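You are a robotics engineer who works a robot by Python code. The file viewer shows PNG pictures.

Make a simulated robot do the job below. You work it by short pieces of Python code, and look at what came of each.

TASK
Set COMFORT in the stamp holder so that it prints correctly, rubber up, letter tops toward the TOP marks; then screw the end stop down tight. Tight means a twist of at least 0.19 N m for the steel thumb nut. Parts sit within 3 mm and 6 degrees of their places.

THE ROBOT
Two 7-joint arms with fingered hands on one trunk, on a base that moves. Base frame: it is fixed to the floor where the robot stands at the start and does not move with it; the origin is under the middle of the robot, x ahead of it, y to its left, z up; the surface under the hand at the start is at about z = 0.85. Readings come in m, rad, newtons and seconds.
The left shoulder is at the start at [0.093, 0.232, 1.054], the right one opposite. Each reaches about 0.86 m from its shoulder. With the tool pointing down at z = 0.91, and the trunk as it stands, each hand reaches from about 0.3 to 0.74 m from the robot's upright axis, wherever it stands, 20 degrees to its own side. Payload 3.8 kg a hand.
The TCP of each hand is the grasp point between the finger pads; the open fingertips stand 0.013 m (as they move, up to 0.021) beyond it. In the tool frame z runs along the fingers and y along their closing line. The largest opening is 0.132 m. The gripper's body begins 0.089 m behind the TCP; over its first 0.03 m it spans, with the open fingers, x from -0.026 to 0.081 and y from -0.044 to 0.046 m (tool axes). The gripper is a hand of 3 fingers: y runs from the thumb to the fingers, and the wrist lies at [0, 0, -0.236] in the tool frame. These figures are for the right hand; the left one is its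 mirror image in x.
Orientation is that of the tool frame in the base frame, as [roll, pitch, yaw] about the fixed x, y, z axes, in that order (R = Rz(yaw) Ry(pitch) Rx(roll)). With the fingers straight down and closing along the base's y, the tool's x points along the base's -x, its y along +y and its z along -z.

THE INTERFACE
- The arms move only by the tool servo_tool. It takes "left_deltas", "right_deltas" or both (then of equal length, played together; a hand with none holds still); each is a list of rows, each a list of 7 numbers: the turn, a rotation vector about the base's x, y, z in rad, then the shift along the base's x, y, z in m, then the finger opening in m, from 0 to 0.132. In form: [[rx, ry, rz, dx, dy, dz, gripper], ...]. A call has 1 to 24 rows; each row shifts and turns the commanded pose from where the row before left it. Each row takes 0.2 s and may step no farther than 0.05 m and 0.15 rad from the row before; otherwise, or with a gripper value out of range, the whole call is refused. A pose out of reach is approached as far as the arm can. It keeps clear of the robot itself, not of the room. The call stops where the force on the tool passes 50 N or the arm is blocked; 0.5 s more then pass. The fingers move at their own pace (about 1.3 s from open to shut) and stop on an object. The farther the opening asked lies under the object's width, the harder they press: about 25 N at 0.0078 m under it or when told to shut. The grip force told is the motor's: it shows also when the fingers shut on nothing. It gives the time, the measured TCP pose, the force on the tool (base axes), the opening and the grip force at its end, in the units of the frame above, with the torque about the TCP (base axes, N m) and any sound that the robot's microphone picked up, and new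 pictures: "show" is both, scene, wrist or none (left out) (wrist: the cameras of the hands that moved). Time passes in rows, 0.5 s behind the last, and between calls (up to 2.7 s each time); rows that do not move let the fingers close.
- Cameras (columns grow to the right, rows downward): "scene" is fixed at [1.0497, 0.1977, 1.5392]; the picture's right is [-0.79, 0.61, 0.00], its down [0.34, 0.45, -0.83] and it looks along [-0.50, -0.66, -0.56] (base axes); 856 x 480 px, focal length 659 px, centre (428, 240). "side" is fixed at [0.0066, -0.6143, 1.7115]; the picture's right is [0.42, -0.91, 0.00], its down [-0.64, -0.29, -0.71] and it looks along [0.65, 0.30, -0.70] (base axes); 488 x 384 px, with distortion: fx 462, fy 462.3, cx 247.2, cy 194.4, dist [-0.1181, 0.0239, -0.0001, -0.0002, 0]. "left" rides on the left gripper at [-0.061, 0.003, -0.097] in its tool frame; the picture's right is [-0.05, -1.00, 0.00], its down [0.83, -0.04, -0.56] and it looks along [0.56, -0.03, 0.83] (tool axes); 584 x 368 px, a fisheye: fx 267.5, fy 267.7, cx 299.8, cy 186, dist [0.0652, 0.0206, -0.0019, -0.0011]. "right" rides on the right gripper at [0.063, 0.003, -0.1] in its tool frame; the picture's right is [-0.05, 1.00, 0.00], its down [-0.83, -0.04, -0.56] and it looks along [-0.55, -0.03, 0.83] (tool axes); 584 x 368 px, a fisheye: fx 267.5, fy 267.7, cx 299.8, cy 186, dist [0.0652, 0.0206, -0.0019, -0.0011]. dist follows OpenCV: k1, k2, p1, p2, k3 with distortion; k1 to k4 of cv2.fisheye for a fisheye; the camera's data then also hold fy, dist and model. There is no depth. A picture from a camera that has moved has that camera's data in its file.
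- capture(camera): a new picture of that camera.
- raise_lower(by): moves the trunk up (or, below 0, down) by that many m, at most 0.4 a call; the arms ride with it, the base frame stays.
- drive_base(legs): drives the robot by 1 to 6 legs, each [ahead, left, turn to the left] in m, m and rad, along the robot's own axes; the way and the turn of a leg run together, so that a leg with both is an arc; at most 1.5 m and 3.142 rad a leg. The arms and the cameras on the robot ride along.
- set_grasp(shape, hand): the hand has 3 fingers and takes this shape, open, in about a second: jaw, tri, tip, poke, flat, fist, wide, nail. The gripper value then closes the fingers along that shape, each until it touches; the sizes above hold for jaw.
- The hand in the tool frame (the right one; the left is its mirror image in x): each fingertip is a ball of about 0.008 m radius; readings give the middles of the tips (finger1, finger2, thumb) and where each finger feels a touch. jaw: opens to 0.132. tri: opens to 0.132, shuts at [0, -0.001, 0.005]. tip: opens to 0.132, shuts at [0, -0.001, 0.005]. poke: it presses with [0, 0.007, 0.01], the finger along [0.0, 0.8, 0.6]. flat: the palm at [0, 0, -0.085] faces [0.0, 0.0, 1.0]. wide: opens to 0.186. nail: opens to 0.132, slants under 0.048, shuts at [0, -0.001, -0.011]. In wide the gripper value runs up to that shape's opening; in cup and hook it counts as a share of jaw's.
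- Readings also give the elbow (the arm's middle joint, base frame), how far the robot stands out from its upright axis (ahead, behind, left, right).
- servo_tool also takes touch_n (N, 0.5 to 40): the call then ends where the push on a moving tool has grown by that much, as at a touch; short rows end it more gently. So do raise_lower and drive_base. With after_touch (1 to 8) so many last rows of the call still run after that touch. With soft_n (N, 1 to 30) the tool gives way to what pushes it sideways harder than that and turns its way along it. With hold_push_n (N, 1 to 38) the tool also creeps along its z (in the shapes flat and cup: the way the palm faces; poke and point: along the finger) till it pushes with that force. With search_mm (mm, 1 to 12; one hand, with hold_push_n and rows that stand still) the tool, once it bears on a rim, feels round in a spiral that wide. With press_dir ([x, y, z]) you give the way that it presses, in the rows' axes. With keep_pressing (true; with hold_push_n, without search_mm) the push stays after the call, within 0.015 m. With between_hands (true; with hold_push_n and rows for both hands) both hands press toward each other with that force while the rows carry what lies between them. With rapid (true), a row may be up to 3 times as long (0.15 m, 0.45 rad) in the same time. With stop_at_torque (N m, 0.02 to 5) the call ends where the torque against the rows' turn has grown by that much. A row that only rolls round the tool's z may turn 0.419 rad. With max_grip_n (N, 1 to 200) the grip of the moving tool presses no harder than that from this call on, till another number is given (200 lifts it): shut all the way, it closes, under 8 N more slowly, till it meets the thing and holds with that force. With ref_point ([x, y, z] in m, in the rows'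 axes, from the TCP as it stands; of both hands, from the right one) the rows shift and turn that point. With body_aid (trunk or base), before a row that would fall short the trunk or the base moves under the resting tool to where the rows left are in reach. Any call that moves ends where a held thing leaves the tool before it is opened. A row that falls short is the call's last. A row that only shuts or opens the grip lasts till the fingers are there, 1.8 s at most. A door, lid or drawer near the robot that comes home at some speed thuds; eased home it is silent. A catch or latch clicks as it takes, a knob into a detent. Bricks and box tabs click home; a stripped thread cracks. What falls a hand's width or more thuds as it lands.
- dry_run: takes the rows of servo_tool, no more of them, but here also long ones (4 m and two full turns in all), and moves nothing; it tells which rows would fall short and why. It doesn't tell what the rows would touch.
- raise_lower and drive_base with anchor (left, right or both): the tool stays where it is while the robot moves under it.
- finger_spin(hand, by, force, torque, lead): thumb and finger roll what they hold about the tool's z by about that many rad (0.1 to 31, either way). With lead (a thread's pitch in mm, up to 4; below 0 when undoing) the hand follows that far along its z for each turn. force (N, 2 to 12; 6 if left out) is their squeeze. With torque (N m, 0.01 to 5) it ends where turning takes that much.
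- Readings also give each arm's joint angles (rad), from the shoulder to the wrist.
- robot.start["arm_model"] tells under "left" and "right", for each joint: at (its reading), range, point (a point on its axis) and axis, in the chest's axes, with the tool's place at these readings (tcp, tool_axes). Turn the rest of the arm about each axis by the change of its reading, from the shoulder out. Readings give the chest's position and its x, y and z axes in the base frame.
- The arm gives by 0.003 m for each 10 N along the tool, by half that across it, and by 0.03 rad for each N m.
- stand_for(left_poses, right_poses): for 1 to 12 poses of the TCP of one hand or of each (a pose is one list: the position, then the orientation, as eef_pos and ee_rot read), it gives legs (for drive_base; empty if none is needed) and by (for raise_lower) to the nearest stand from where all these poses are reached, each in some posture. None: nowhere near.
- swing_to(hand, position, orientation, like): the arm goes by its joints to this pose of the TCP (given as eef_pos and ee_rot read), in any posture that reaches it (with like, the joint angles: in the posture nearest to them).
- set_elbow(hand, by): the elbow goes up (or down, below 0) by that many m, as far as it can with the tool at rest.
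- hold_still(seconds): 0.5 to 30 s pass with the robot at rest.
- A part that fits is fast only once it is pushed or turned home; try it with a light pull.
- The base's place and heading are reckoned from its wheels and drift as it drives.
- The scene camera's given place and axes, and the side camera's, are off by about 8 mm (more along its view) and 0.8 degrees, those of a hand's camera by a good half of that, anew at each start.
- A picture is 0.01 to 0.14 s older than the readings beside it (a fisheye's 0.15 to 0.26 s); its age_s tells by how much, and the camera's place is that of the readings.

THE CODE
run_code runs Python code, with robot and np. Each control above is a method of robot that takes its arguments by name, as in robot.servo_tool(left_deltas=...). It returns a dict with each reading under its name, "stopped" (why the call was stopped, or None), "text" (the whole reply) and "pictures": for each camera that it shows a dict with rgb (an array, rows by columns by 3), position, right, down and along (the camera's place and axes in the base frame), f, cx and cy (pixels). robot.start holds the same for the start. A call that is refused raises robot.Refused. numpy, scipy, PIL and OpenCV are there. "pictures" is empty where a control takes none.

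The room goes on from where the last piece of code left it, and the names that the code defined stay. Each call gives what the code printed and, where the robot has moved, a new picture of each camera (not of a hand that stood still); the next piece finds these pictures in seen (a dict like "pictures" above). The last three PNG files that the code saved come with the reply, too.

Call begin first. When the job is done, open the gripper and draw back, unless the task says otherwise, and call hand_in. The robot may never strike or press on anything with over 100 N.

Request:
begin()

```text
The code runs in /workdir/runs/start0.
t: 0.0
left_eef_pos: [0.4832, -0.034, 1.1017]
left_ee_rot: [3.141, -0.001, -3.141]
left_contact_force: [0.9, -1.0, -0.1]
left_ft_torque: [0.0, 0.01, 0.0]
left_width: 0.132
left_grip_force: 0.2
left_shape: jaw
left_fingertips: [[-0.0126, 0.0739, 0.0054], [0.0122, 0.0743, 0.0052], [-0.0002, -0.0753, 0.004]]
left_joint angles: [2.585, 0.6, -1.23, 1.162, -1.145, 1.941, -0.321]
left_elbow: [0.3733, 0.2187, 1.2204]
right_eef_pos: [0.2724, -0.4179, 1.1587]
right_ee_rot: [3.141, 0.0, 3.141]
right_contact_force: [-0.4, -0.3, -0.9]
right_ft_torque: [-0.02, 0.01, 0.01]
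right_width: 0.1322
right_grip_force: 0.1
right_shape: jaw
right_fingertips: [[0.0112, 0.0742, 0.0049], [-0.0115, 0.0734, 0.0051], [-0.0001, -0.0746, 0.0041]]
right_joint angles: [1.274, 2.56, -0.283, 1.74, -0.651, 1.974, 1.785]
right_elbow: [0.0109, -0.4553, 1.2566]
trunk travel left (down, up): [-0.339, 0.143]
robot x, y, heading: [0.0023, -0.0037, -0.001]
stands out: [0.57, 0.28, 0.299, 0.529]
chest position: [0.0492, -0.0003, 1.0388]
chest axes: [[0.8666, 0.0, -0.499], [0.0, 1.0, 0.0], [0.499, 0.0, 0.8666]]
at 0 s; pictures: scene, right, left, side
```

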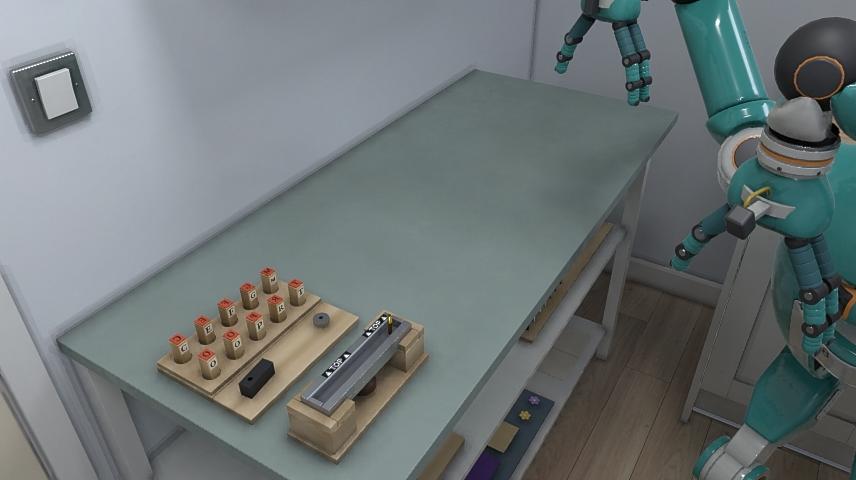

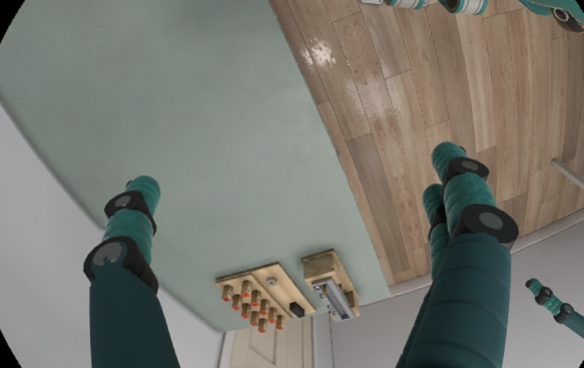

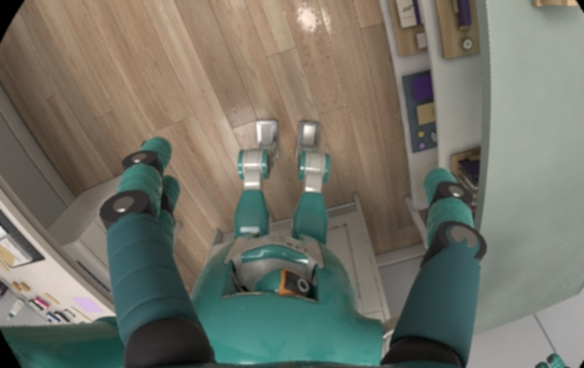

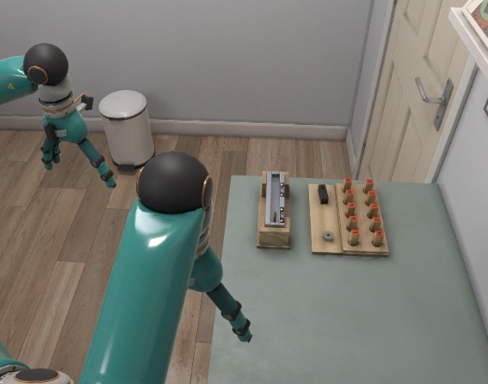

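```python
import numpy as np, cv2
from PIL import Image
s=robot.start
print(s.keys())
for k,p in s['pictures'].items():
    print(k,{a:(b if a!='rgb' else b.shape) for a,b in p.items()})
print(s['arm_model'])
def crop(p,box,sc,name):
    im=Image.fromarray(p['rgb']).crop(box)
    im=im.resize((int(im.width*sc),int(im.height*sc)),Image.LANCZOS); im.save(name)
crop(s['pictures']['scene'],(140,250,450,480),4,'a.png')
crop(s['pictures']['side'],(240,160,410,270),6,'b.png')
```

```text
dict_keys(['stopped', 'text', 't', 'left_eef_pos', 'left_ee_rot', 'left_contact_force', 'left_ft_torque', 'left_width', 'left_grip_force', 'left_shape', 'left_fingertips', 'left_joint angles', 'left_elbow', 'right_eef_pos', 'right_ee_rot', 'right_contact_force', 'right_ft_torque', 'right_width', 'right_grip_force', 'right_shape', 'right_fingertips', 'right_joint angles', 'right_elbow', 'trunk travel left (down, up)', 'robot x, y, heading', 'stands out', 'chest position', 'chest axes', 'pictures', 'arm_model'])
scene {'position': array([1.0497, 0.1977, 1.5392]), 'right': array([-0.7946,  0.6072,  0.    ]), 'down': array([ 0.3406,  0.4457, -0.8278]), 'along': array([-0.5026, -0.6577, -0.561 ]), 'f': 659.4, 'cx': 428.0, 'cy': 240.0, 'age_s': 0.035, 'rgb': (480, 856, 3)}
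right {'position': array([ 0.2097, -0.4142,  1.2597]), 'right': array([5.190e-02, 9.986e-01, 6.000e-04]), 'down': array([ 0.8306, -0.0435,  0.5552]), 'along': array([ 0.5545, -0.0283, -0.8317]), 'f': 267.5, 'cx': 299.8, 'cy': 186.0, 'fy': 267.7, 'dist': array([ 0.0652,  0.0206, -0.0019, -0.0011]), 'model': 'fisheye', 'age_s': 0.218, 'rgb': (368, 584, 3)}
left {'position': array([ 0.5434, -0.0316,  1.1981]), 'right': array([ 5.150e-02, -9.987e-01, -6.000e-04]), 'down': array([-0.8301, -0.0431,  0.5559]), 'along': array([-0.5551, -0.0282, -0.8312]), 'f': 267.5, 'cx': 299.8, 'cy': 186.0, 'fy': 267.7, 'dist': array([ 0.0652,  0.0206, -0.0019, -0.0011]), 'model': 'fisheye', 'age_s': 0.216, 'rgb': (368, 584, 3)}
side {'position': array([ 0.0066, -0.6143,  1.7115]), 'right': array([ 0.4194, -0.9078,  0.    ]), 'down': array([-0.6378, -0.2946, -0.7117]), 'along': array([ 0.6461,  0.2985, -0.7025]), 'f': 462.0, 'cx': 247.2, 'cy': 194.4, 'fy': 462.3, 'dist': array([-1.181e-01,  2.390e-02, -1.000e-04, -2.000e-04,  0.000e+00]), 'model': 'radial', 'age_s': 0.041, 'rgb': (384, 488, 3)}
{'left': {'at': [2.58518, 0.60004, -1.23046, 1.16291, -1.14563, 1.94028, -0.32044], 'range': [[-1.15192, 2.96706], [-0.40143, 2.56563], [-2.56563, 2.56563], [0.03491, 2.51327], [-2.86234, 2.86234], [-2.00713, 2.00713], [-3.00197, 3.00197]], 'point': [[0.02, 0.1739, 0.0], [0.0308, 0.2318, 0.036], [0.0796, 0.2359, 0.1194], [0.1894, 0.2165, 0.3179], [0.2118, 0.1449, 0.3836], [0.227, -0.0342, 0.4766], [0.2544, -0.0342, 0.4289]], 'axis': [[0.0, -0.9553, -0.2955], [-0.8492, -0.1561, 0.5045], [-0.5045, -0.0427, -0.8623], [0.8526, -0.1823, -0.4898], [-0.075, 0.8848, -0.4599], [0.8228, 0.3155, 0.4727], [-0.4982, 0.0003, 0.867]], 'slides': [False, False, False, False, False, False, False], 'tcp': [0.3448, -0.0342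, 0.2717], 'tool_axes': [[-0.867, -0.0006, -0.4982], [-0.0004, 1.0, -0.0005], [0.4982, -0.0003, -0.867]]}, 'right': {'at': [1.27409, 2.56005, -0.28344, 1.73974, -0.65083, 1.97467, 1.78617], 'range': [[-1.15192, 2.96706], [-0.40143, 2.56563], [-2.56563, 2.56563], [0.03491, 2.51327], [-2.86234, 2.86234], [-2.00713, 2.00713], [-3.00197, 3.00197]], 'point': [[0.02, -0.1739, 0.0], [0.0395, -0.2387, 0.0138], [-0.0193, -0.3047, 0.053], [-0.1421, -0.4562, 0.1703], [-0.102, -0.457, 0.2616], [0.0158, -0.4173, 0.4212], [0.0433, -0.4173, 0.3736]], 'axis': [[0.0, -0.9553, 0.2955], [-0.2923, -0.2826, -0.9136], [-0.6081, -0.6824, 0.4057], [-0.6269, 0.7263, 0.282], [0.5823, 0.1963, 0.7889], [-0.1851, 0.9769, -0.1065], [0.4991, 0.0001, -0.8665]], 'slides': [False, False, False, False, False, False, False], 'tcp': [0.1338, -0.4172, 0.2164], 'tool_axes': [[-0.8665, 0.0001, -0.4991], [0.0, 1.0, 0.0002], [0.4991, 0.0001, -0.8665]]}}
at 0 s; pictures: a.png, b.png
```

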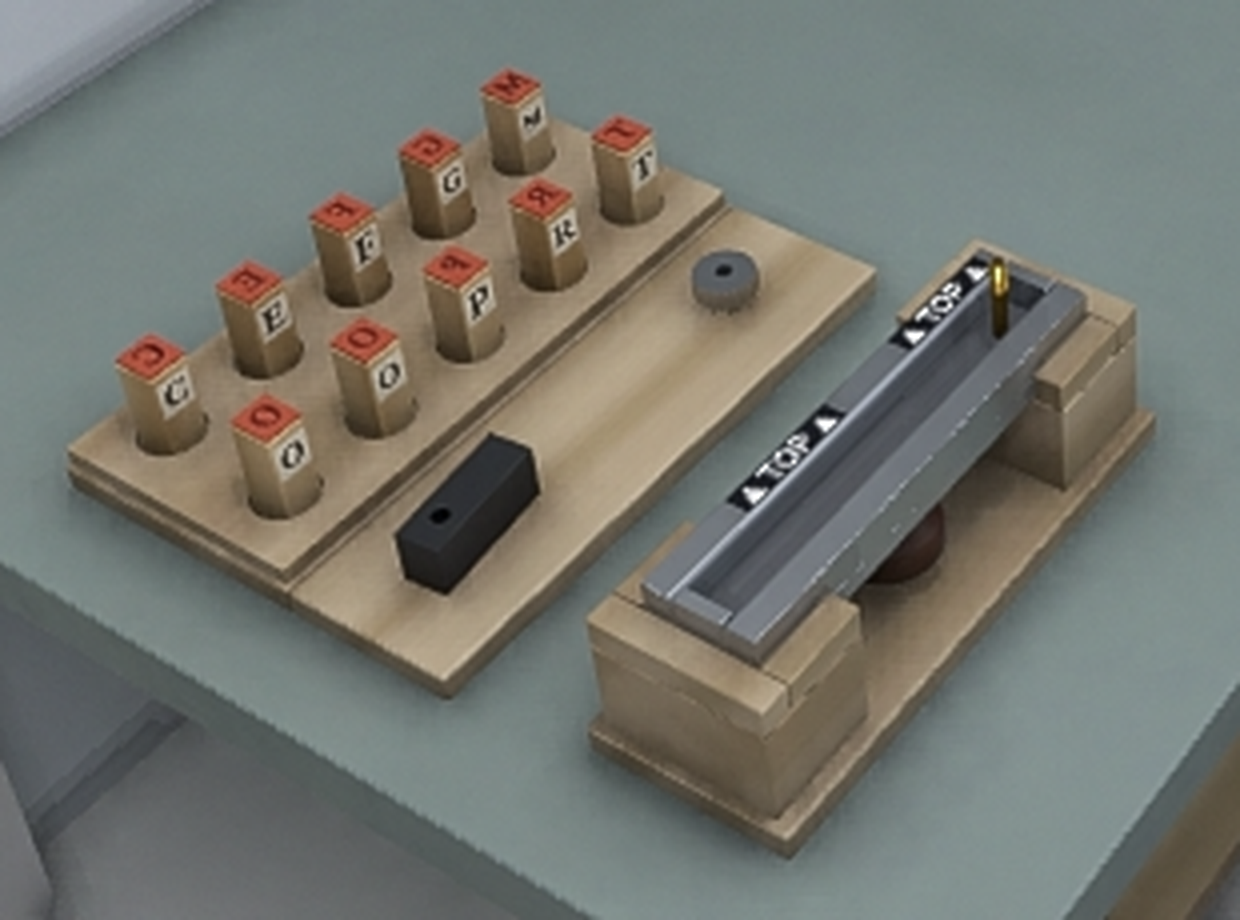

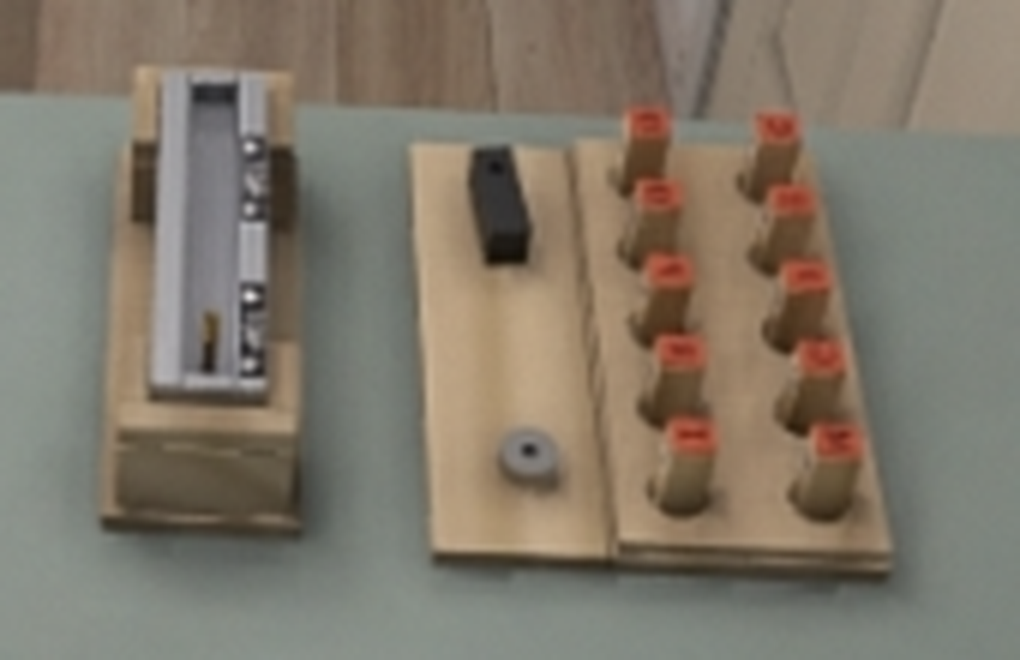

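```python
from scipy.spatial.transform import Rotation as Rot
def ray(p,u,v):
    f=p['f']; fy=p.get('fy',f)
    K=np.array([[f,0,p['cx']],[0,fy,p['cy']],[0,0,1.]])
    m=p.get('model')
    pt=np.array([[[u,v]]],float)
    if m=='fisheye': x,y=cv2.fisheye.undistortPoints(pt,K,np.array(p['dist'],float))[0,0]
    elif m=='radial': x,y=cv2.undistortPoints(pt,K,np.array(p['dist'],float))[0,0]
    else: x,y=(u-p['cx'])/f,(v-p['cy'])/fy
    d=x*p['right']+y*p['down']+p['along']
    return np.array(p['position']),d/np.linalg.norm(d)
def atz(p,u,v,z):
    o,d=ray(p,u,v); return o+d*(z-o[2])/d[2]
def proj(p,P):
    P=np.atleast_2d(P)-p['position']
    c=np.stack([P@p['right'],P@p['down'],P@p['along']],1)
    f=p['f']; fy=p.get('fy',f); m=p.get('model')
    if m=='fisheye':
        r=np.hypot(c[:,0],c[:,1]); th=np.arctan2(r,c[:,2]); k=p['dist']
        td=th*(1+k[0]*th**2+k[1]*th**4+k[2]*th**6+k[3]*th**8)
        x=c[:,0]/np.maximum(r,1e-12)*td; y=c[:,1]/np.maximum(r,1e-12)*td
    else:
        x=c[:,0]/c[:,2]; y=c[:,1]/c[:,2]
        if m=='radial':
            k=p['dist']; r2=x*x+y*y; g=1+k[0]*r2+k[1]*r2*r2+k[4]*r2**3
            x,y=x*g+2*k[2]*x*y+k[3]*(r2+2*x*x), y*g+k[2]*(r2+2*y*y)+2*k[3]*x*y
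    return np.stack([f*x+p['cx'],fy*y+p['cy']],1)
def tri(obs):
    A=np.zeros((3,3));b=np.zeros(3);rs=[]
    for p,u,v in obs:
        o,d=ray(p,u,v); M=np.eye(3)-np.outer(d,d); A+=M;b+=M@o; rs.append((o,M))
    X=np.linalg.solve(A,b)
    return X,[round(float(np.linalg.norm(M@(X-o)))*1000,1) for o,M in rs]
np.set_printoptions(precision=4,suppress=True,linewidth=160)
sc=s['pictures']['scene']; sd=s['pictures']['side']
A=lambda x,y:(sc,140+x/4-.5,250+y/4-.5)
B=lambda x,y:(sd,240+x/6-.5,160+y/6-.5)
for n,a,b in [('C',(148,354),(777,127)),('E',(249,280),(792,198)),('F',(340,212),(806,275)),('G',(429,147),(821,355)),('M',(511,86),(837,439)),
 ('O1',(266,414),(647,121)),('O2',(364,337),(658,192)),('P',(456,264),(669,269)),('R',(541,197),(680,351)),('T',(622,132),(692,434)),
 ('nut',(724,270),(528,450)),('stophole',(440,515),(495,167)),('studtop',(997,260),(212,313)),('boardc',(876,268),(432,550)),('hc1',(641,587),(266,72)),('hc2',(759,644),(163,72)),('hc3',(1084,294),(150,385)),('base',(1157,415),(103,515))]:
    print(n,*tri([A(*a),B(*b)]))
for uv in [(57,341),(475,69),(678,113),(412,478)]:
    print(atz(sc,*uv,0.85))
```

```text
C [ 0.9132 -0.5402  0.9212] [4.5, 4.5]
E [ 0.8717 -0.5562  0.9219] [3.8, 3.8]
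F [ 0.8309 -0.5723  0.9218] [4.0, 4.0]
G [ 0.7892 -0.588   0.9226] [3.5, 3.5]
M [ 0.7481 -0.6037  0.9234] [3.1, 3.1]
O1 [ 0.8926 -0.4884  0.9212] [3.9, 3.9]
O2 [ 0.8516 -0.5044  0.9216] [3.4, 3.4]
P [ 0.81   -0.5206  0.9219] [3.3, 3.3]
R [ 0.7687 -0.5367  0.9217] [3.3, 3.3]
T [ 0.7274 -0.5524  0.9231] [2.9, 2.9]
nut [ 0.7207 -0.4932  0.8918] [2.4, 2.4]
stophole [ 0.8601 -0.4334  0.8995] [3.1, 3.1]
studtop [ 0.6781 -0.3737  0.9566] [1.3, 1.3]
boardc [ 0.6678 -0.4731  0.8792] [2.0, 2.0]
hc1 [ 0.8356 -0.3349  0.9353] [1.8, 1.8]
hc2 [ 0.8182 -0.2951  0.9342] [1.6, 1.6]
hc3 [ 0.6518 -0.3604  0.9367] [1.4, 1.4]
base [ 0.6307 -0.3496  0.8768] [0.5, 0.5]
[ 1.0463 -0.7353  0.85  ]
[-0.239 -1.255  0.85 ]
[-0.4425 -0.6833  0.85  ]
[ 0.7608 -0.2124  0.85  ]
at 0 s; pictures: none, as the robot has not moved
```

```python
L=s['pictures']['left']
print('toes',atz(L,267,121,0.02),atz(L,308,121,0.02))
print('knee?',atz(L,253,152,0.35),atz(L,253,152,0.5))
for sh in ['tip','tri','nail']:
    r=robot.set_grasp(shape=sh,hand='right'); print(sh,r['right_fingertips'],r['right_width'])
print(r['text'])
th=np.radians(21.3)
for yaw in (np.pi+th, th):
    poses=[[x,y,z,np.pi,0,yaw] for x,y,z in [(0.913,-0.54,0.915),(0.748,-0.604,0.915),(0.913,-0.54,1.0),(0.678,-0.374,0.95),(0.82,-0.32,0.95),(0.678,-0.374,1.02)]]
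    try:
        print(robot.stand_for(right_poses=poses)['text'])
        print(robot.stand_for(left_poses=poses)['text'])
    except Exception as e: print(e)
```

```text
toes [0.1106 0.099  0.02  ] [ 0.1192 -0.0908  0.02  ]
knee? [0.1136 0.1134 0.35  ] [0.1896 0.0877 0.5   ]
tip [[0.0112, 0.0742, 0.0049], [-0.0115, 0.0734, 0.0051], [-0.0001, -0.0746, 0.0041]] 0.1322
tri [[0.0112, 0.0742, 0.0049], [-0.0115, 0.0734, 0.0051], [-0.0001, -0.0746, 0.0041]] 0.1322
nail [[0.0112, 0.0742, 0.0049], [-0.0115, 0.0734, 0.0051], [-0.0001, -0.0746, 0.0041]] 0.1322
t: 2.7
left_eef_pos: [0.4832, -0.034, 1.1017]
left_ee_rot: [3.141, -0.001, -3.141]
left_contact_force: [1.2, 0.1, -0.5]
left_ft_torque: [-0.02, 0.01, 0.0]
left_width: 0.132
left_grip_force: 0.0
left_shape: jaw
left_fingertips: [[-0.0126, 0.0739, 0.0054], [0.0122, 0.0743, 0.0052], [-0.0002, -0.0753, 0.004]]
left_joint angles: [2.585, 0.6, -1.23, 1.162, -1.145, 1.941, -0.321]
left_elbow: [0.3706, 0.2177, 1.2197]
right_eef_pos: [0.2724, -0.4179, 1.1587]
right_ee_rot: [3.141, 0.0, 3.141]
right_contact_force: [0.0, -0.6, -0.1]
right_ft_torque: [0.0, -0.01, 0.01]
right_width: 0.1322
right_grip_force: 0.1
right_shape: nail
right_fingertips: [[0.0112, 0.0742, 0.0049], [-0.0115, 0.0734, 0.0051], [-0.0001, -0.0746, 0.0041]]
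right_joint angles: [1.274, 2.56, -0.283, 1.74, -0.651, 1.974, 1.785]
right_elbow: [0.0135, -0.4576, 1.258]
trunk travel left (down, up): [-0.339, 0.143]
robot x, y, heading: [0.0023, -0.0037, -0.001]
stands out: [0.57, 0.28, 0.299, 0.529]
chest position: [0.0492, -0.0003, 1.0388]
chest axes: [[0.8666, 0.0, -0.499], [0.0, 1.0, 0.0], [0.499, 0.0, 0.8666]]
legs: [[0.375, -0.15, 0.0]]
by: 0.0
legs: [[0.375, -0.225, 0.0], [0.0, 0.0, -1.047]]
by: 0.1
legs: [[0.375, -0.15, 0.0]]
by: 0.0
legs: [[0.375, -0.225, 0.0], [0.0, 0.0, -1.047]]
by: 0.1
at 3 s; pictures: scene, side
```

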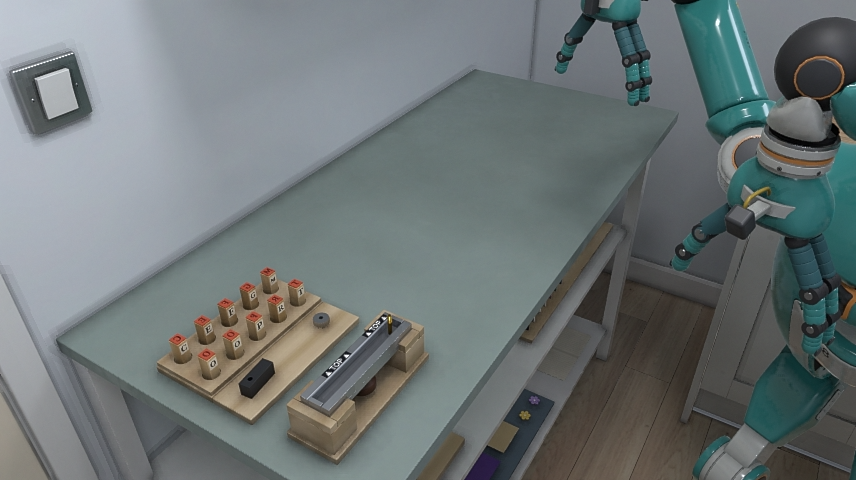

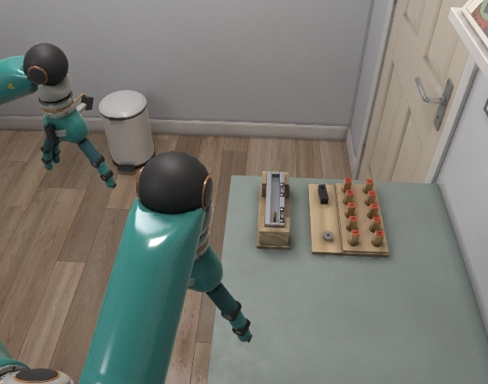

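```python
for sh in ['tip','tri','nail','jaw']:
    robot.set_grasp(shape=sh,hand='right')
    for w in (0.05,0.03,0.017):
        r=robot.servo_tool(right_deltas=[[0,0,0,0,0,0,w]],show='wrist' if w==0.017 else 'none')
        print(sh,w,r['right_fingertips'],r['right_width'])
    if sh in('tip','nail','tri'):
        crop(r['pictures']['right'],(100,50,500,368),2,f'{sh}.png')
```

```text
tip 0.05 [[0.012, 0.0321, 0.0048], [-0.0118, 0.0321, 0.0043], [-0.0006, -0.0338, 0.0031]] 0.0494
tip 0.03 [[0.0123, 0.0228, 0.0046], [-0.0118, 0.0227, 0.0048], [0.0, -0.0231, 0.0035]] 0.0282
tip 0.017 [[0.0116, 0.0152, 0.0049], [-0.0122, 0.016, 0.0047], [0.0, -0.018, 0.0035]] 0.0176
tri 0.05 [[0.0116, 0.0329, 0.0046], [-0.0122, 0.0332, 0.0049], [0.0003, -0.0328, 0.0037]] 0.0486
tri 0.03 [[0.0118, 0.0222, 0.0053], [-0.0111, 0.0227, 0.0051], [-0.0003, -0.0209, 0.0042]] 0.0282
tri 0.017 [[0.0124, 0.0168, 0.0061], [-0.0122, 0.0159, 0.0059], [-0.0002, -0.0157, 0.0042]] 0.0154
nail 0.05 [[0.0123, 0.0321, -0.0094], [-0.0112, 0.0318, -0.0087], [0.0008, -0.0338, -0.01]] 0.0501
nail 0.03 [[0.0125, 0.0206, -0.0115], [-0.0117, 0.0212, -0.0119], [-0.0003, -0.0208, -0.0136]] 0.0273
nail 0.017 [[0.012, 0.0161, -0.0111], [-0.0126, 0.0159, -0.0113], [0.0002, -0.0172, -0.0122]] 0.0157
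jaw 0.05 [[0.012, 0.0315, 0.0042], [-0.0122, 0.0319, 0.0044], [0.0, -0.0337, 0.0041]] 0.0481
jaw 0.03 [[0.0117, 0.0227, 0.0047], [-0.0115, 0.0231, 0.0053], [-0.0002, -0.024, 0.0032]] 0.0295
jaw 0.017 [[0.0123, 0.0143, 0.0047], [-0.0129, 0.0145, 0.0056], [0.0001, -0.0163, 0.0038]] 0.0173
at 25 s; pictures: scene, right, side, tip.png, tri.png, nail.png
```

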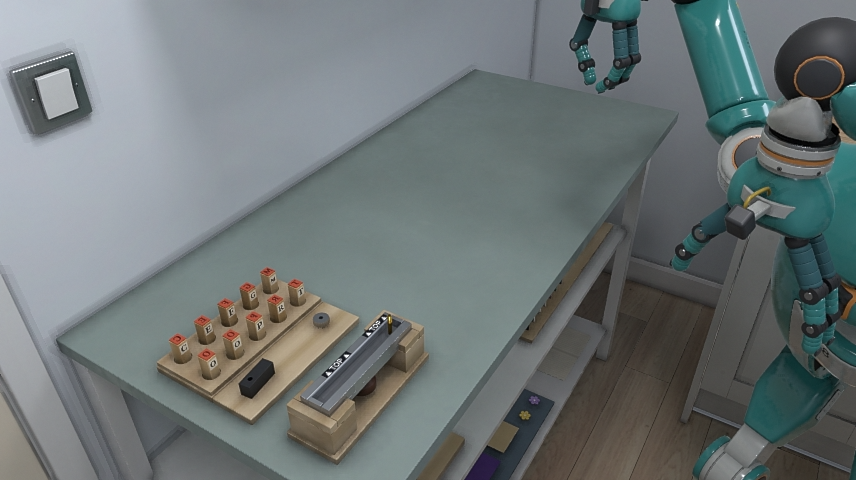

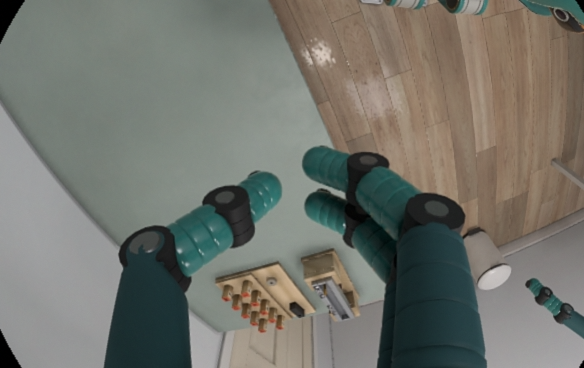

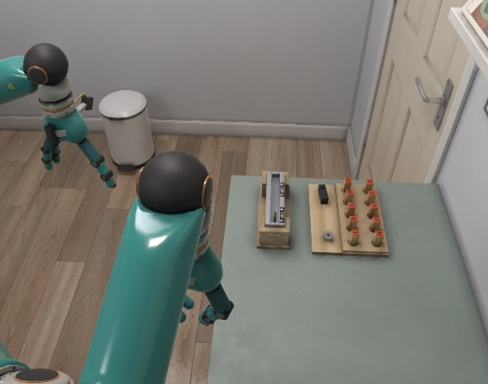

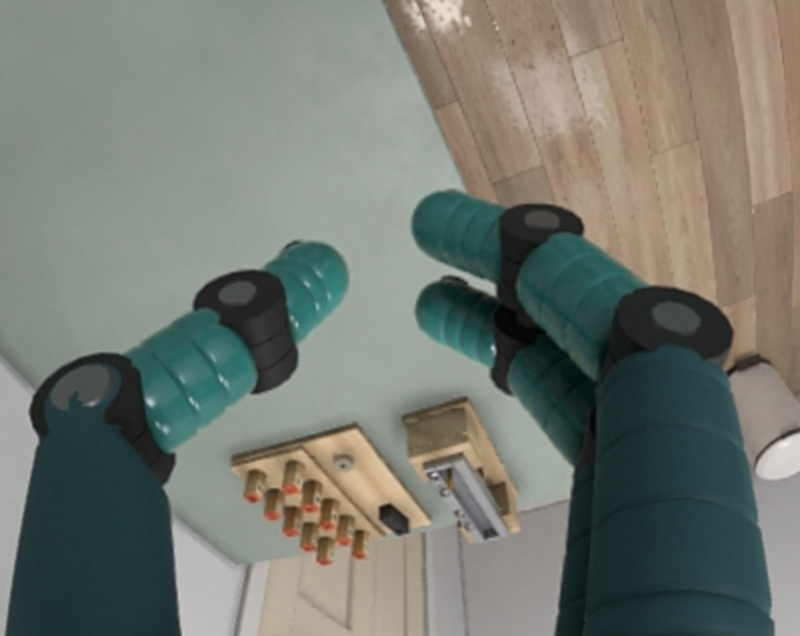

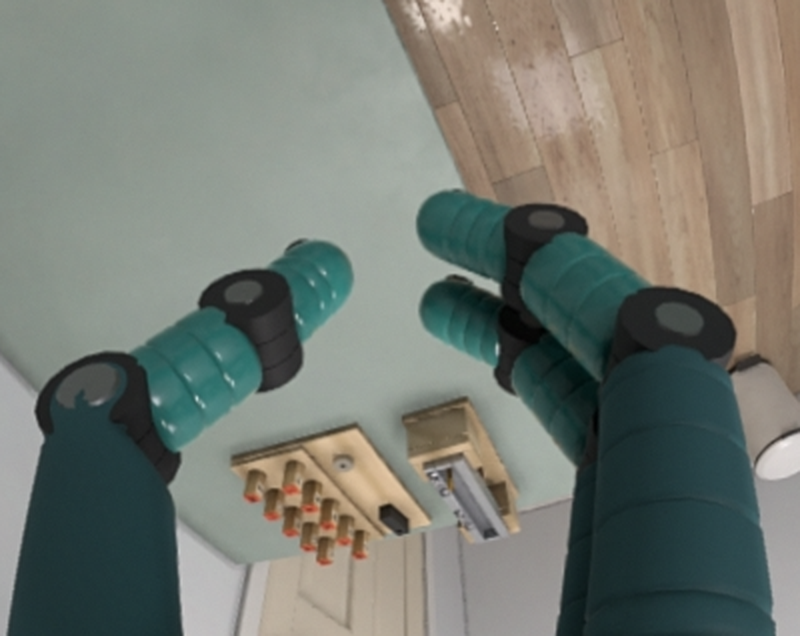

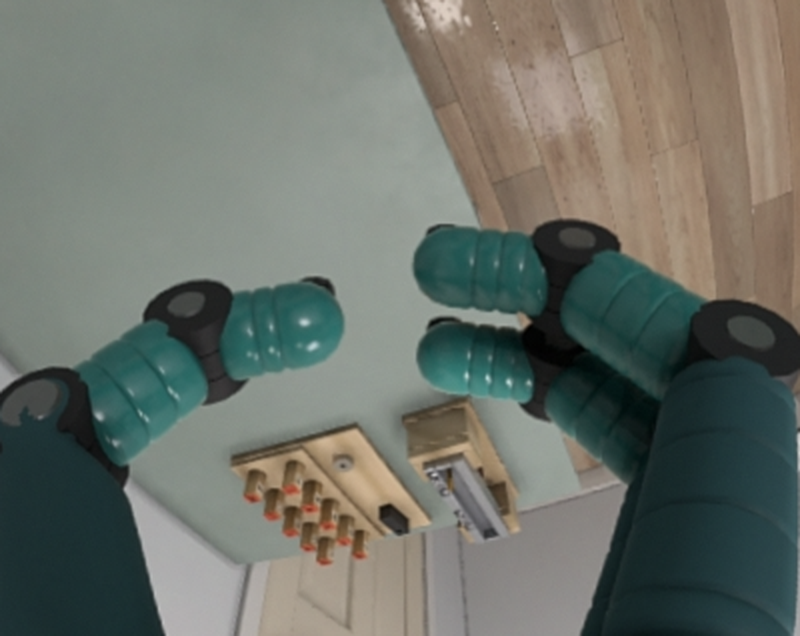

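```python
print('left furniture floor pts',atz(L,70,262,0),atz(L,105,185,0),atz(L,30,170,0),atz(L,10,240,0.8))
print('bin',atz(sd,130,168,0))
ST={'r':r}
def upd(r):
    ST['r']=r; return r
def pose(h='right'):
    r=ST['r']; return np.array(r[h+'_eef_pos']),Rot.from_euler('xyz',r[h+'_ee_rot'])
def brief(r,h='right'):
    print('t',r['t'],'pos',np.array(r[h+'_eef_pos']),'rot',np.round(np.degrees(r[h+'_ee_rot']),1),'F',r[h+'_contact_force'],'T',r[h+'_ft_torque'],'w',r[h+'_width'],'g',r[h+'_grip_force'],'stop',r['stopped'])
    extra=[l for l in r['text'].split('\n') if not any(l.startswith(k) for k in ('t:','left_eef','left_ee','left_contact','left_ft','left_width','left_grip','left_shape','left_fingertips','left_joint','left_elbow','right_eef','right_ee','right_contact','right_ft','right_width','right_grip','right_shape','right_fingertips','right_joint','right_elbow','trunk travel','robot x','stands out','chest'))]
    if extra: print('   ',' | '.join(extra))
GW={'right':0.017,'left':0.132}
def rows_to(h,P,R=None,w=None,step=0.03,rstep=0.12):
    p0,R0=pose(h)
    dp=np.array(P)-p0
    dr=np.zeros(3) if R is None else (R*R0.inv()).as_rotvec()
    n=max(1,int(np.ceil(max(np.linalg.norm(dp)/step,np.linalg.norm(dr)/rstep))))
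    if w is None: w=GW[h]
    return [list(dr/n)+list(dp/n)+[w] for _ in range(n)]
def play(h,rows,quiet=False,**kw):
    for i in range(0,len(rows),24):
        k=dict(kw)
        if i+24<len(rows): k.pop('show',None)
        r=upd(robot.servo_tool(**{h+'_deltas':rows[i:i+24]},**k))
        GW[h]=rows[min(i+23,len(rows)-1)][6]
        if r['stopped']: break
    if not quiet or r['stopped']: brief(r,h)
    return r
def goto(h,P,R=None,w=None,step=0.03,rstep=0.12,**kw):
    return play(h,rows_to(h,P,R,w,step,rstep),**kw)
def down(yaw): return Rot.from_euler('xyz',[np.pi,0,yaw])
for tgt in ([0.25,0.38,1.0],[0.2,0.4,0.95]):
    print(robot.dry_run(left_deltas=rows_to('left',tgt,down(np.pi+0.8),0.04))['text'])
```

```text
left furniture floor pts [-1.1899  1.9612  0.    ] [-0.3124  1.1436  0.    ] [-0.2205  1.8118  0.    ] [0.017  0.8882 0.8   ]
bin [1.4957 0.8023 0.    ]
every row is in reach
left fingertips at the last pose, as now bent (base frame): [[0.206, 0.441, 0.995], [0.189, 0.424, 0.995], [0.304, 0.328, 0.996]]
left hand would fall short: row 18, 19 (row 18: joint 2, 4 at its end (1 is at the shoulder); short by 0.029 m and 0.035 rad; another posture of the arm reaches the last pose; with body_aid the robot looks for a place from which the rows are in reach)
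left fingertips at the last pose, as now bent (base frame): [[0.155, 0.459, 0.945], [0.139, 0.442, 0.945], [0.254, 0.347, 0.946]]
at 25 s; pictures: scene, side
```

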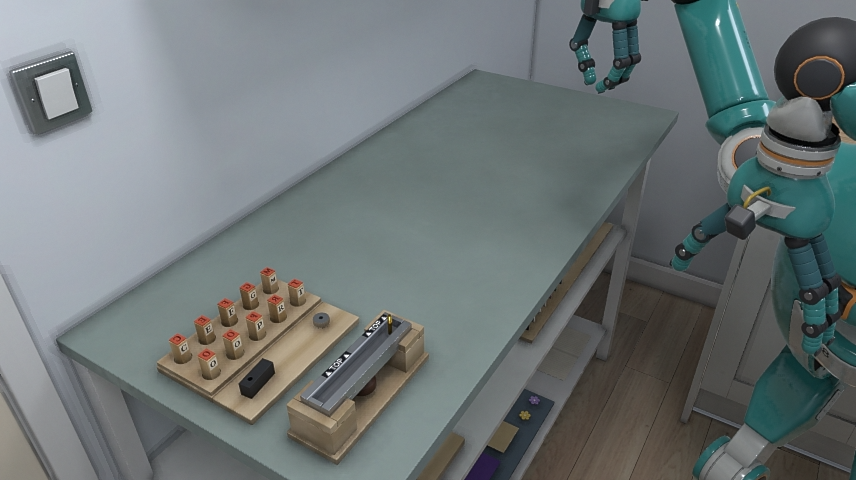

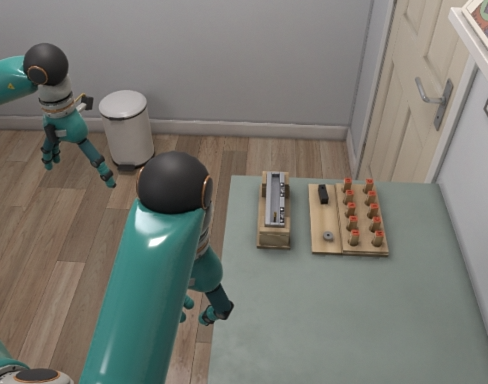

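```python
goto('left',[0.28,0.34,1.04],down(np.pi+0.6),0.04)
r=upd(robot.drive_base(legs=[[0.60,0.15,0],[0,0,-np.radians(68.7)]]))
print(r['text'])
```

```text
t 28.6 pos [0.2785 0.3419 1.0409] rot [-179.9   -0.2 -145.8] F [0.2, -0.8, -0.5] T [0.0, -0.02, 0.01] w 0.041 g 0.0 stop None
    left joints allow a turn about the tool's z of: [2.967, -2.967]
t: 34.9
left_eef_pos: [0.9955, 0.0266, 1.041]
left_ee_rot: [3.141, -0.004, 2.575]
left_contact_force: [0.0, 0.0, 0.5]
left_ft_torque: [-0.01, -0.02, 0.02]
left_width: 0.041
left_grip_force: 0.0
left_shape: jaw
left_fingertips: [[-0.0117, 0.0276, 0.0053], [0.0123, 0.0273, 0.0051], [-0.0002, -0.0293, 0.0041]]
left_joint angles: [2.466, 2.042, -1.14, 2.288, -0.822, 1.997, -0.012]
left_elbow: [1.1165, 0.262, 1.1346]
right_eef_pos: [0.2974, -0.2665, 1.1594]
right_ee_rot: [3.14, 0.0, 1.978]
right_contact_force: [-0.4, -0.2, -0.7]
right_ft_torque: [0.0, 0.02, 0.02]
right_width: 0.0175
right_grip_force: 0.1
right_shape: jaw
right_fingertips: [[0.0115, 0.016, 0.005], [-0.0121, 0.0157, 0.0048], [0.0001, -0.0163, 0.0038]]
right_joint angles: [1.276, 2.56, -0.283, 1.738, -0.651, 1.976, 1.785]
right_elbow: [0.1597, -0.0371, 1.2552]
trunk travel left (down, up): [-0.338, 0.143]
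robot x, y, heading: [0.569, 0.1468, -1.162]
stands out: [0.355, 0.28, 0.617, 0.529]
chest position: [0.5918, 0.1047, 1.0381]
chest axes: [[0.342, -0.7958, -0.4997], [0.9188, 0.3948, 0.0], [0.1972, -0.4591, 0.8662]]
at 35 s; pictures: scene, right, left, side
```

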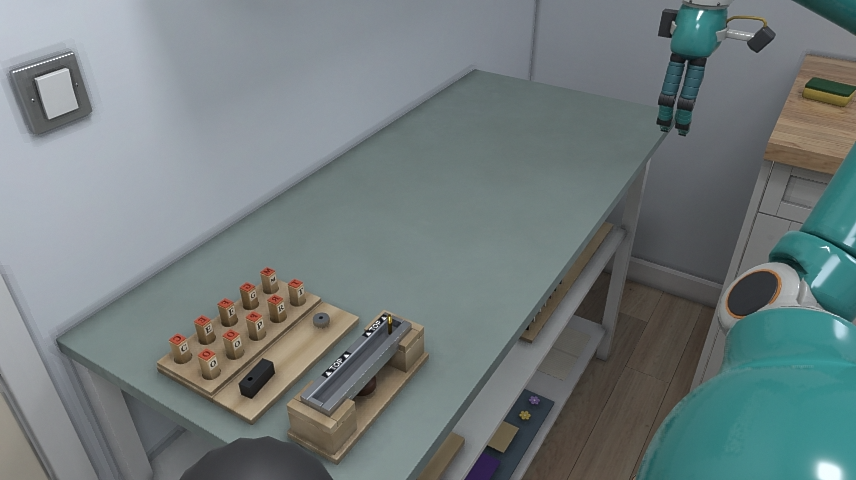

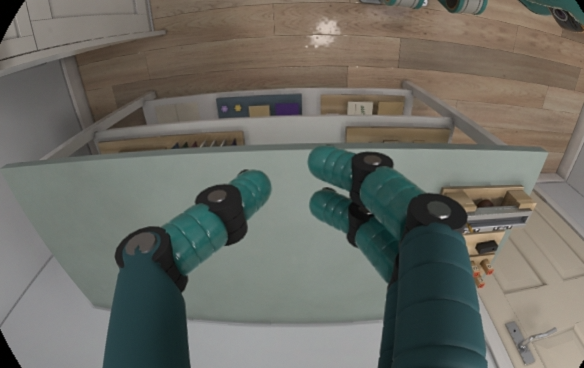

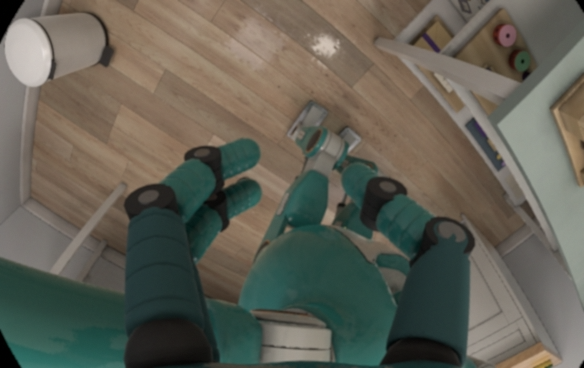

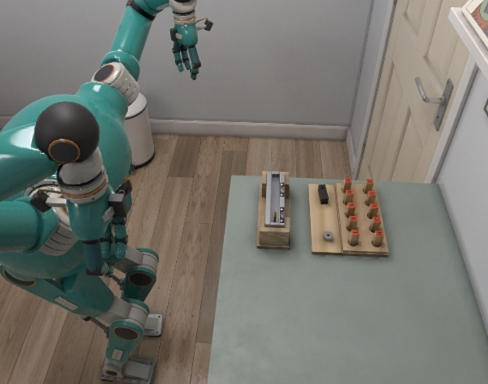

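```python
r=upd(robot.drive_base(legs=[[0.10,0.04,-0.035]]))
print(r['robot x, y, heading'],r['stopped'])
r=upd(robot.raise_lower(by=0.08))
print(r['text'])
x,y,hd=r['robot x, y, heading']
def rel(f,l,z): return np.array([x+f*np.cos(hd)-l*np.sin(hd),y+f*np.sin(hd)+l*np.cos(hd),z])
for t in [(0.15,0.48,0.85),(0.1,0.45,0.7),(0.15,0.45,0.6)]:
    print(t,robot.dry_run(left_deltas=rows_to('left',rel(*t),None,0.04,step=0.05))['text'])
```

```text
[0.643, 0.0748, -1.197] None
t: 37.9
left_eef_pos: [1.0643, -0.0632, 1.1194]
left_ee_rot: [3.139, -0.002, 2.537]
left_contact_force: [0.0, -0.3, -0.2]
left_ft_torque: [-0.01, -0.04, 0.0]
left_width: 0.041
left_grip_force: 0.1
left_shape: jaw
left_fingertips: [[-0.0117, 0.0276, 0.0053], [0.0123, 0.0273, 0.0051], [-0.0002, -0.0293, 0.0041]]
left_joint angles: [1.546, 2.039, -0.492, 2.22, -0.833, 1.868, -0.133]
left_elbow: [1.1721, 0.1945, 1.2505]
right_eef_pos: [0.3547, -0.3324, 1.2374]
right_ee_rot: [-3.141, -0.006, 1.941]
right_contact_force: [-0.2, 0.2, -0.5]
right_ft_torque: [0.0, 0.0, 0.02]
right_width: 0.0175
right_grip_force: 0.0
right_shape: jaw
right_fingertips: [[0.0115, 0.016, 0.005], [-0.0121, 0.0157, 0.0048], [0.0001, -0.0163, 0.0038]]
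right_joint angles: [0.976, 2.559, -0.244, 1.707, -0.627, 1.89, 1.724]
right_elbow: [0.2333, -0.0844, 1.3607]
trunk travel left (down, up): [-0.418, 0.063]
robot x, y, heading: [0.6433, 0.0745, -1.197]
stands out: [0.356, 0.28, 0.612, 0.513]
chest position: [0.6543, 0.0496, 1.1205]
chest axes: [[0.3378, -0.8689, -0.3619], [0.932, 0.3623, 0.0], [0.1311, -0.3373, 0.9322]]
(0.15, 0.48, 0.85) left hand would fall short: row 4, 5, 6, 7 (row 4: joint 2, 4 at its end (1 is at the shoulder); short by 0.032 m and 0.0 rad; another posture of the arm reaches the last pose; with body_aid the robot looks for a place from which the rows are in reach)
left fingertips at the last pose, as now bent (base frame): [[1.169, 0.127, 0.846], [1.149, 0.141, 0.846], [1.127, 0.087, 0.847]]
(0.1, 0.45, 0.7) left hand would fall short: row 3, 4, 5, 6, 7, 8, 9, 10 (row 3: joint 2, 4 at its end (1 is at the shoulder); short by 0.022 m and 0.0 rad; another posture of the arm reaches the last pose; with body_aid the robot looks for a place from which the rows are in reach)
left fingertips at the last pose, as now bent (base frame): [[1.123, 0.163, 0.696], [1.103, 0.176, 0.696], [1.08, 0.123, 0.697]]
(0.15, 0.45, 0.6) left hand would fall short: row 3, 4, 5, 6, 7, 8, 9, 10, 11 (row 3: joint 2, 4 at its end (1 is at the shoulder); short by 0.012 m and 0.0 rad; another posture of the arm reaches the last pose; with body_aid the robot looks for a place from which the rows are in reach)
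left fingertips at the last pose, as now bent (base frame): [[1.141, 0.117, 0.596], [1.122, 0.13, 0.596], [1.099, 0.076, 0.597]]
at 38 s; pictures: scene, right, left, side
```

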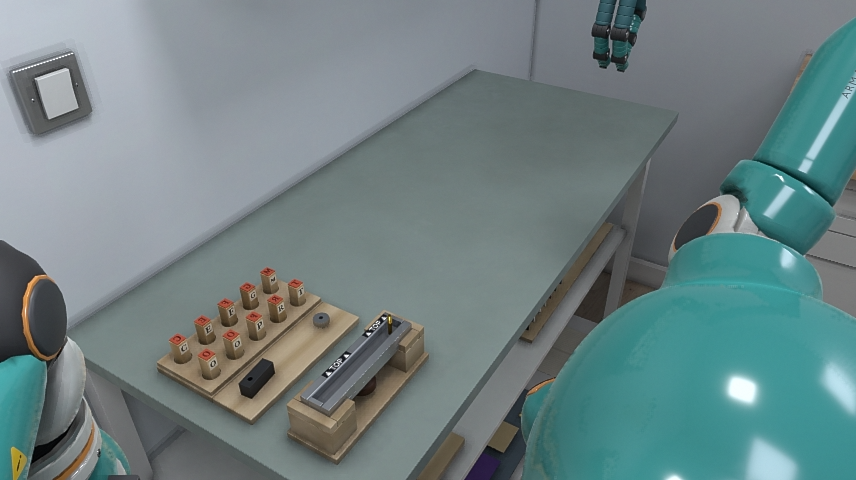

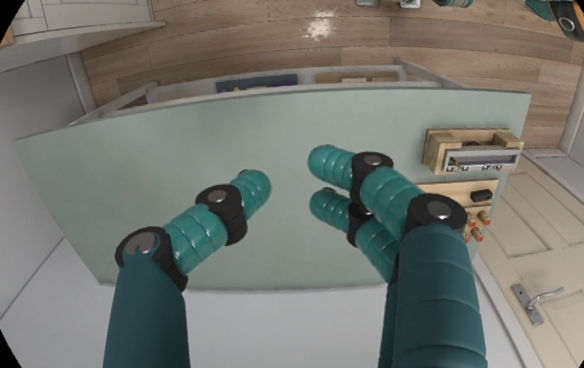

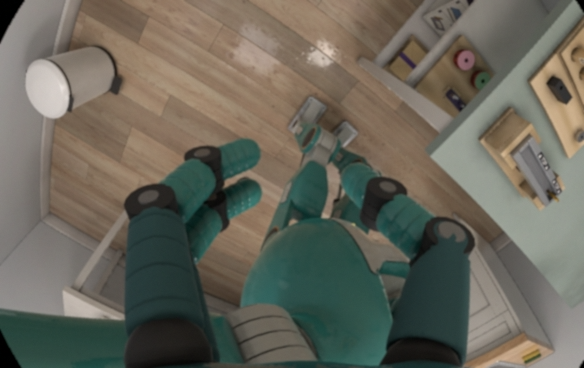

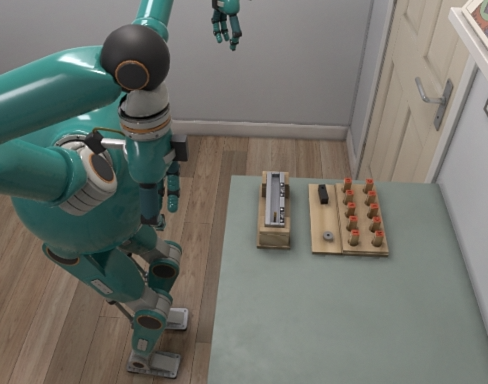

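```python
TH=np.radians(21.3)
U=np.array([np.cos(TH),np.sin(TH),0]); N=np.array([-np.sin(TH),np.cos(TH),0]); Z=np.array([0,0,1.])
def W(a,b,z): return a*U+b*N+z*Z
def AB(P): P=np.array(P); return np.stack([P@U,P@N,P@Z],-1)
R0=down(np.pi+TH)
goto('right',W(0.50,-0.66,1.10),R0,0.10,step=0.04)
print(ST['r']['right_joint angles'],ST['r']['right_elbow'])
for t in [(0.655,-0.835,0.91),(0.655,-0.835,1.0),(0.478,-0.835,0.91),(0.65,-0.594,0.93),(0.49,-0.594,0.95)]:
    print(t,robot.dry_run(right_deltas=rows_to('right',W(*t),None,0.04,step=0.05))['text'].split('\n')[0])
```

```text
t 41.1 pos [ 0.6272 -0.4119  1.1319] rot [-179.8    0.3 -178.3] F [0.3, 0.5, -0.4] T [0.01, 0.01, 0.01] w 0.0991 g 0.1 stop None
    right hand out of reach, approached as far as the arm can: row 12 (row 12: joint 2 at its end (1 is at the shoulder); short by 0.03 m and 0.122 rad) | right joints allow a turn about the tool's z of: [1.745, -4.189]
[-0.684, 2.56, 1.583, 1.567, -1.026, 1.759, 1.269] [0.3567, -0.311, 1.294]
(0.655, -0.835, 0.91) right hand would fall short: row 1, 2, 3, 4, 5, 6, 7, 8 (row 1: joint 2 at its end (1 is at the shoulder); short by 0.047 m and 0.0 rad; no clear posture reaches the last pose from here; it does with the base 0.1 m ahead and 0.0 to the left; it does with the tool turned by [-0.524, -0.017, 0.0] rad about the base axes; with body_aid the robot looks for a place from which the rows are in reach)
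(0.655, -0.835, 1.0) right hand would fall short: row 1, 2, 3, 4, 5, 6, 7 (row 1: joint 2 at its end (1 is at the shoulder); short by 0.048 m and 0.0 rad; no clear posture reaches the last pose from here; it does with the base 0.1 m ahead and 0.0 to the left; it does with the tool turned by [-0.524, -0.017, 0.0] rad about the base axes; with body_aid the robot looks for a place from which the rows are in reach)
(0.478, -0.835, 0.91) right hand would fall short: row 1, 2, 3, 4, 5, 6, 7 (row 1: joint 2 at its end (1 is at the shoulder); short by 0.042 m and 0.0 rad; another posture of the arm reaches the last pose; with body_aid the robot looks for a place from which the rows are in reach)
(0.65, -0.594, 0.93) right hand would fall short: row 1, 2, 3, 4, 5, 6 (row 1: joint 2 at its end (1 is at the shoulder); short by 0.047 m and 0.0 rad; another posture of the arm reaches the last pose; with body_aid the robot looks for a place from which the rows are in reach)
(0.49, -0.594, 0.95) right hand would fall short: row 2, 3, 4 (row 2: joint 2 at its end (1 is at the shoulder); short by 0.022 m and 0.0 rad; another posture of the arm reaches the last pose; with body_aid the robot looks for a place from which the rows are in reach)
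at 41 s; pictures: scene, right, side
```

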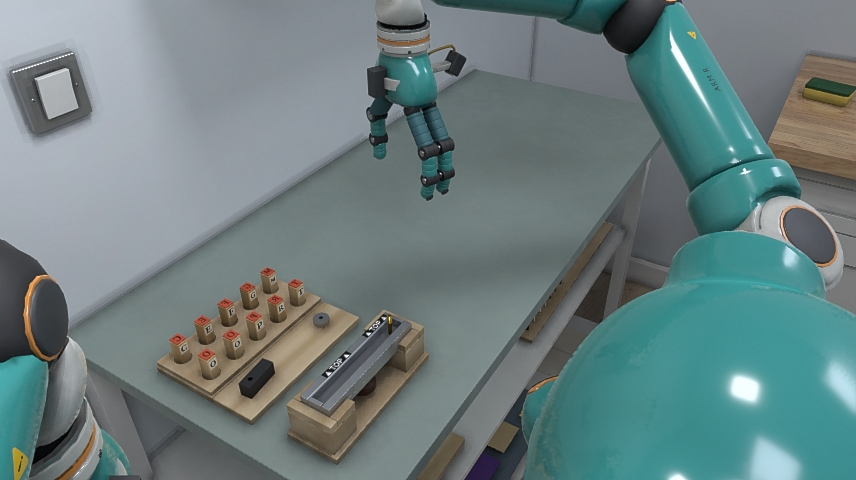

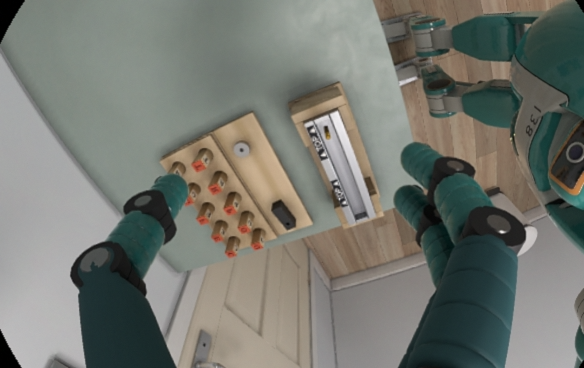

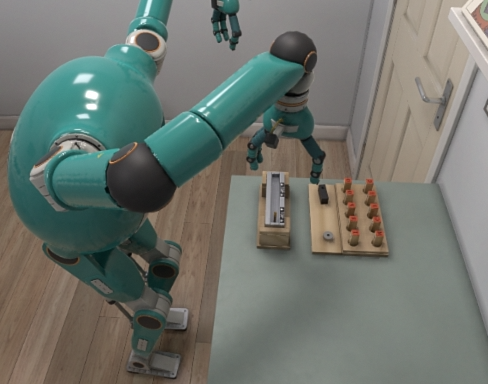

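```python
from scipy.optimize import least_squares
AM=s['arm_model']
def fk(h,q,cp,cR):
    m=AM[h]; Rm=np.eye(3); t=np.zeros(3); pts=[]
    for i in range(7):
        ax=np.array(m['axis'][i]); ax=ax/np.linalg.norm(ax); pt=np.array(m['point'][i])
        pts.append(cp+cR@(Rm@pt+t))
        Ri=Rot.from_rotvec(ax*(q[i]-m['at'][i])).as_matrix()
        t=Rm@(pt-Ri@pt)+t; Rm=Rm@Ri
    return cp+cR@(Rm@np.array(m['tcp'])+t), cR@Rm@np.array(m['tool_axes']).T, pts
def chest(r=None):
    r=r or ST['r']; return np.array(r['chest position']),np.array(r['chest axes']).T
cp,cR=chest()
for cRR in (cR,cR.T):
    p,Rm,pts=fk('right',ST['r']['right_joint angles'],cp,cRR); print(p,np.degrees(Rot.from_matrix(Rm).as_euler('xyz')),pts[3])
print(ST['r']['text'])
```

```text
[ 0.6272 -0.4127  1.1317] [-179.7611    0.5188 -178.3639] [ 0.3539 -0.3096  1.2944]
[0.8955 0.345  1.3852] [-146.7221   -8.7943  -39.6386] [0.9742 0.0422 1.5034]
t: 41.1
left_eef_pos: [1.0618, -0.063, 1.1203]
left_ee_rot: [-3.141, 0.001, 2.539]
left_contact_force: [-0.6, 0.4, 0.5]
left_ft_torque: [0.02, -0.01, 0.03]
left_width: 0.041
left_grip_force: 0.1
left_shape: jaw
left_fingertips: [[-0.0117, 0.0276, 0.0053], [0.0123, 0.0273, 0.0051], [-0.0002, -0.0293, 0.0041]]
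left_joint angles: [1.543, 2.039, -0.499, 2.225, -0.836, 1.861, -0.133]
left_elbow: [1.1713, 0.1979, 1.2525]
right_eef_pos: [0.6272, -0.4119, 1.1319]
right_ee_rot: [-3.138, 0.006, -3.112]
right_contact_force: [0.3, 0.5, -0.4]
right_ft_torque: [0.01, 0.01, 0.01]
right_width: 0.0991
right_grip_force: 0.1
right_shape: jaw
right_fingertips: [[0.0117, 0.0581, 0.0054], [-0.0112, 0.058, 0.0051], [-0.0002, -0.0591, 0.0037]]
right_joint angles: [-0.684, 2.56, 1.583, 1.567, -1.026, 1.759, 1.269]
right_elbow: [0.3567, -0.311, 1.294]
right hand out of reach, approached as far as the arm can: row 12 (row 12: joint 2 at its end (1 is at the shoulder); short by 0.03 m and 0.122 rad)
right joints allow a turn about the tool's z of: [1.745, -4.189]
trunk travel left (down, up): [-0.418, 0.063]
robot x, y, heading: [0.6433, 0.0746, -1.197]
stands out: [0.524, 0.28, 0.612, 0.482]
chest position: [0.6529, 0.05, 1.1226]
chest axes: [[0.3385, -0.8709, -0.3563], [0.932, 0.3623, -0.0002], [0.1293, -0.3321, 0.9344]]
at 41 s; pictures: none, as the robot has not moved
```

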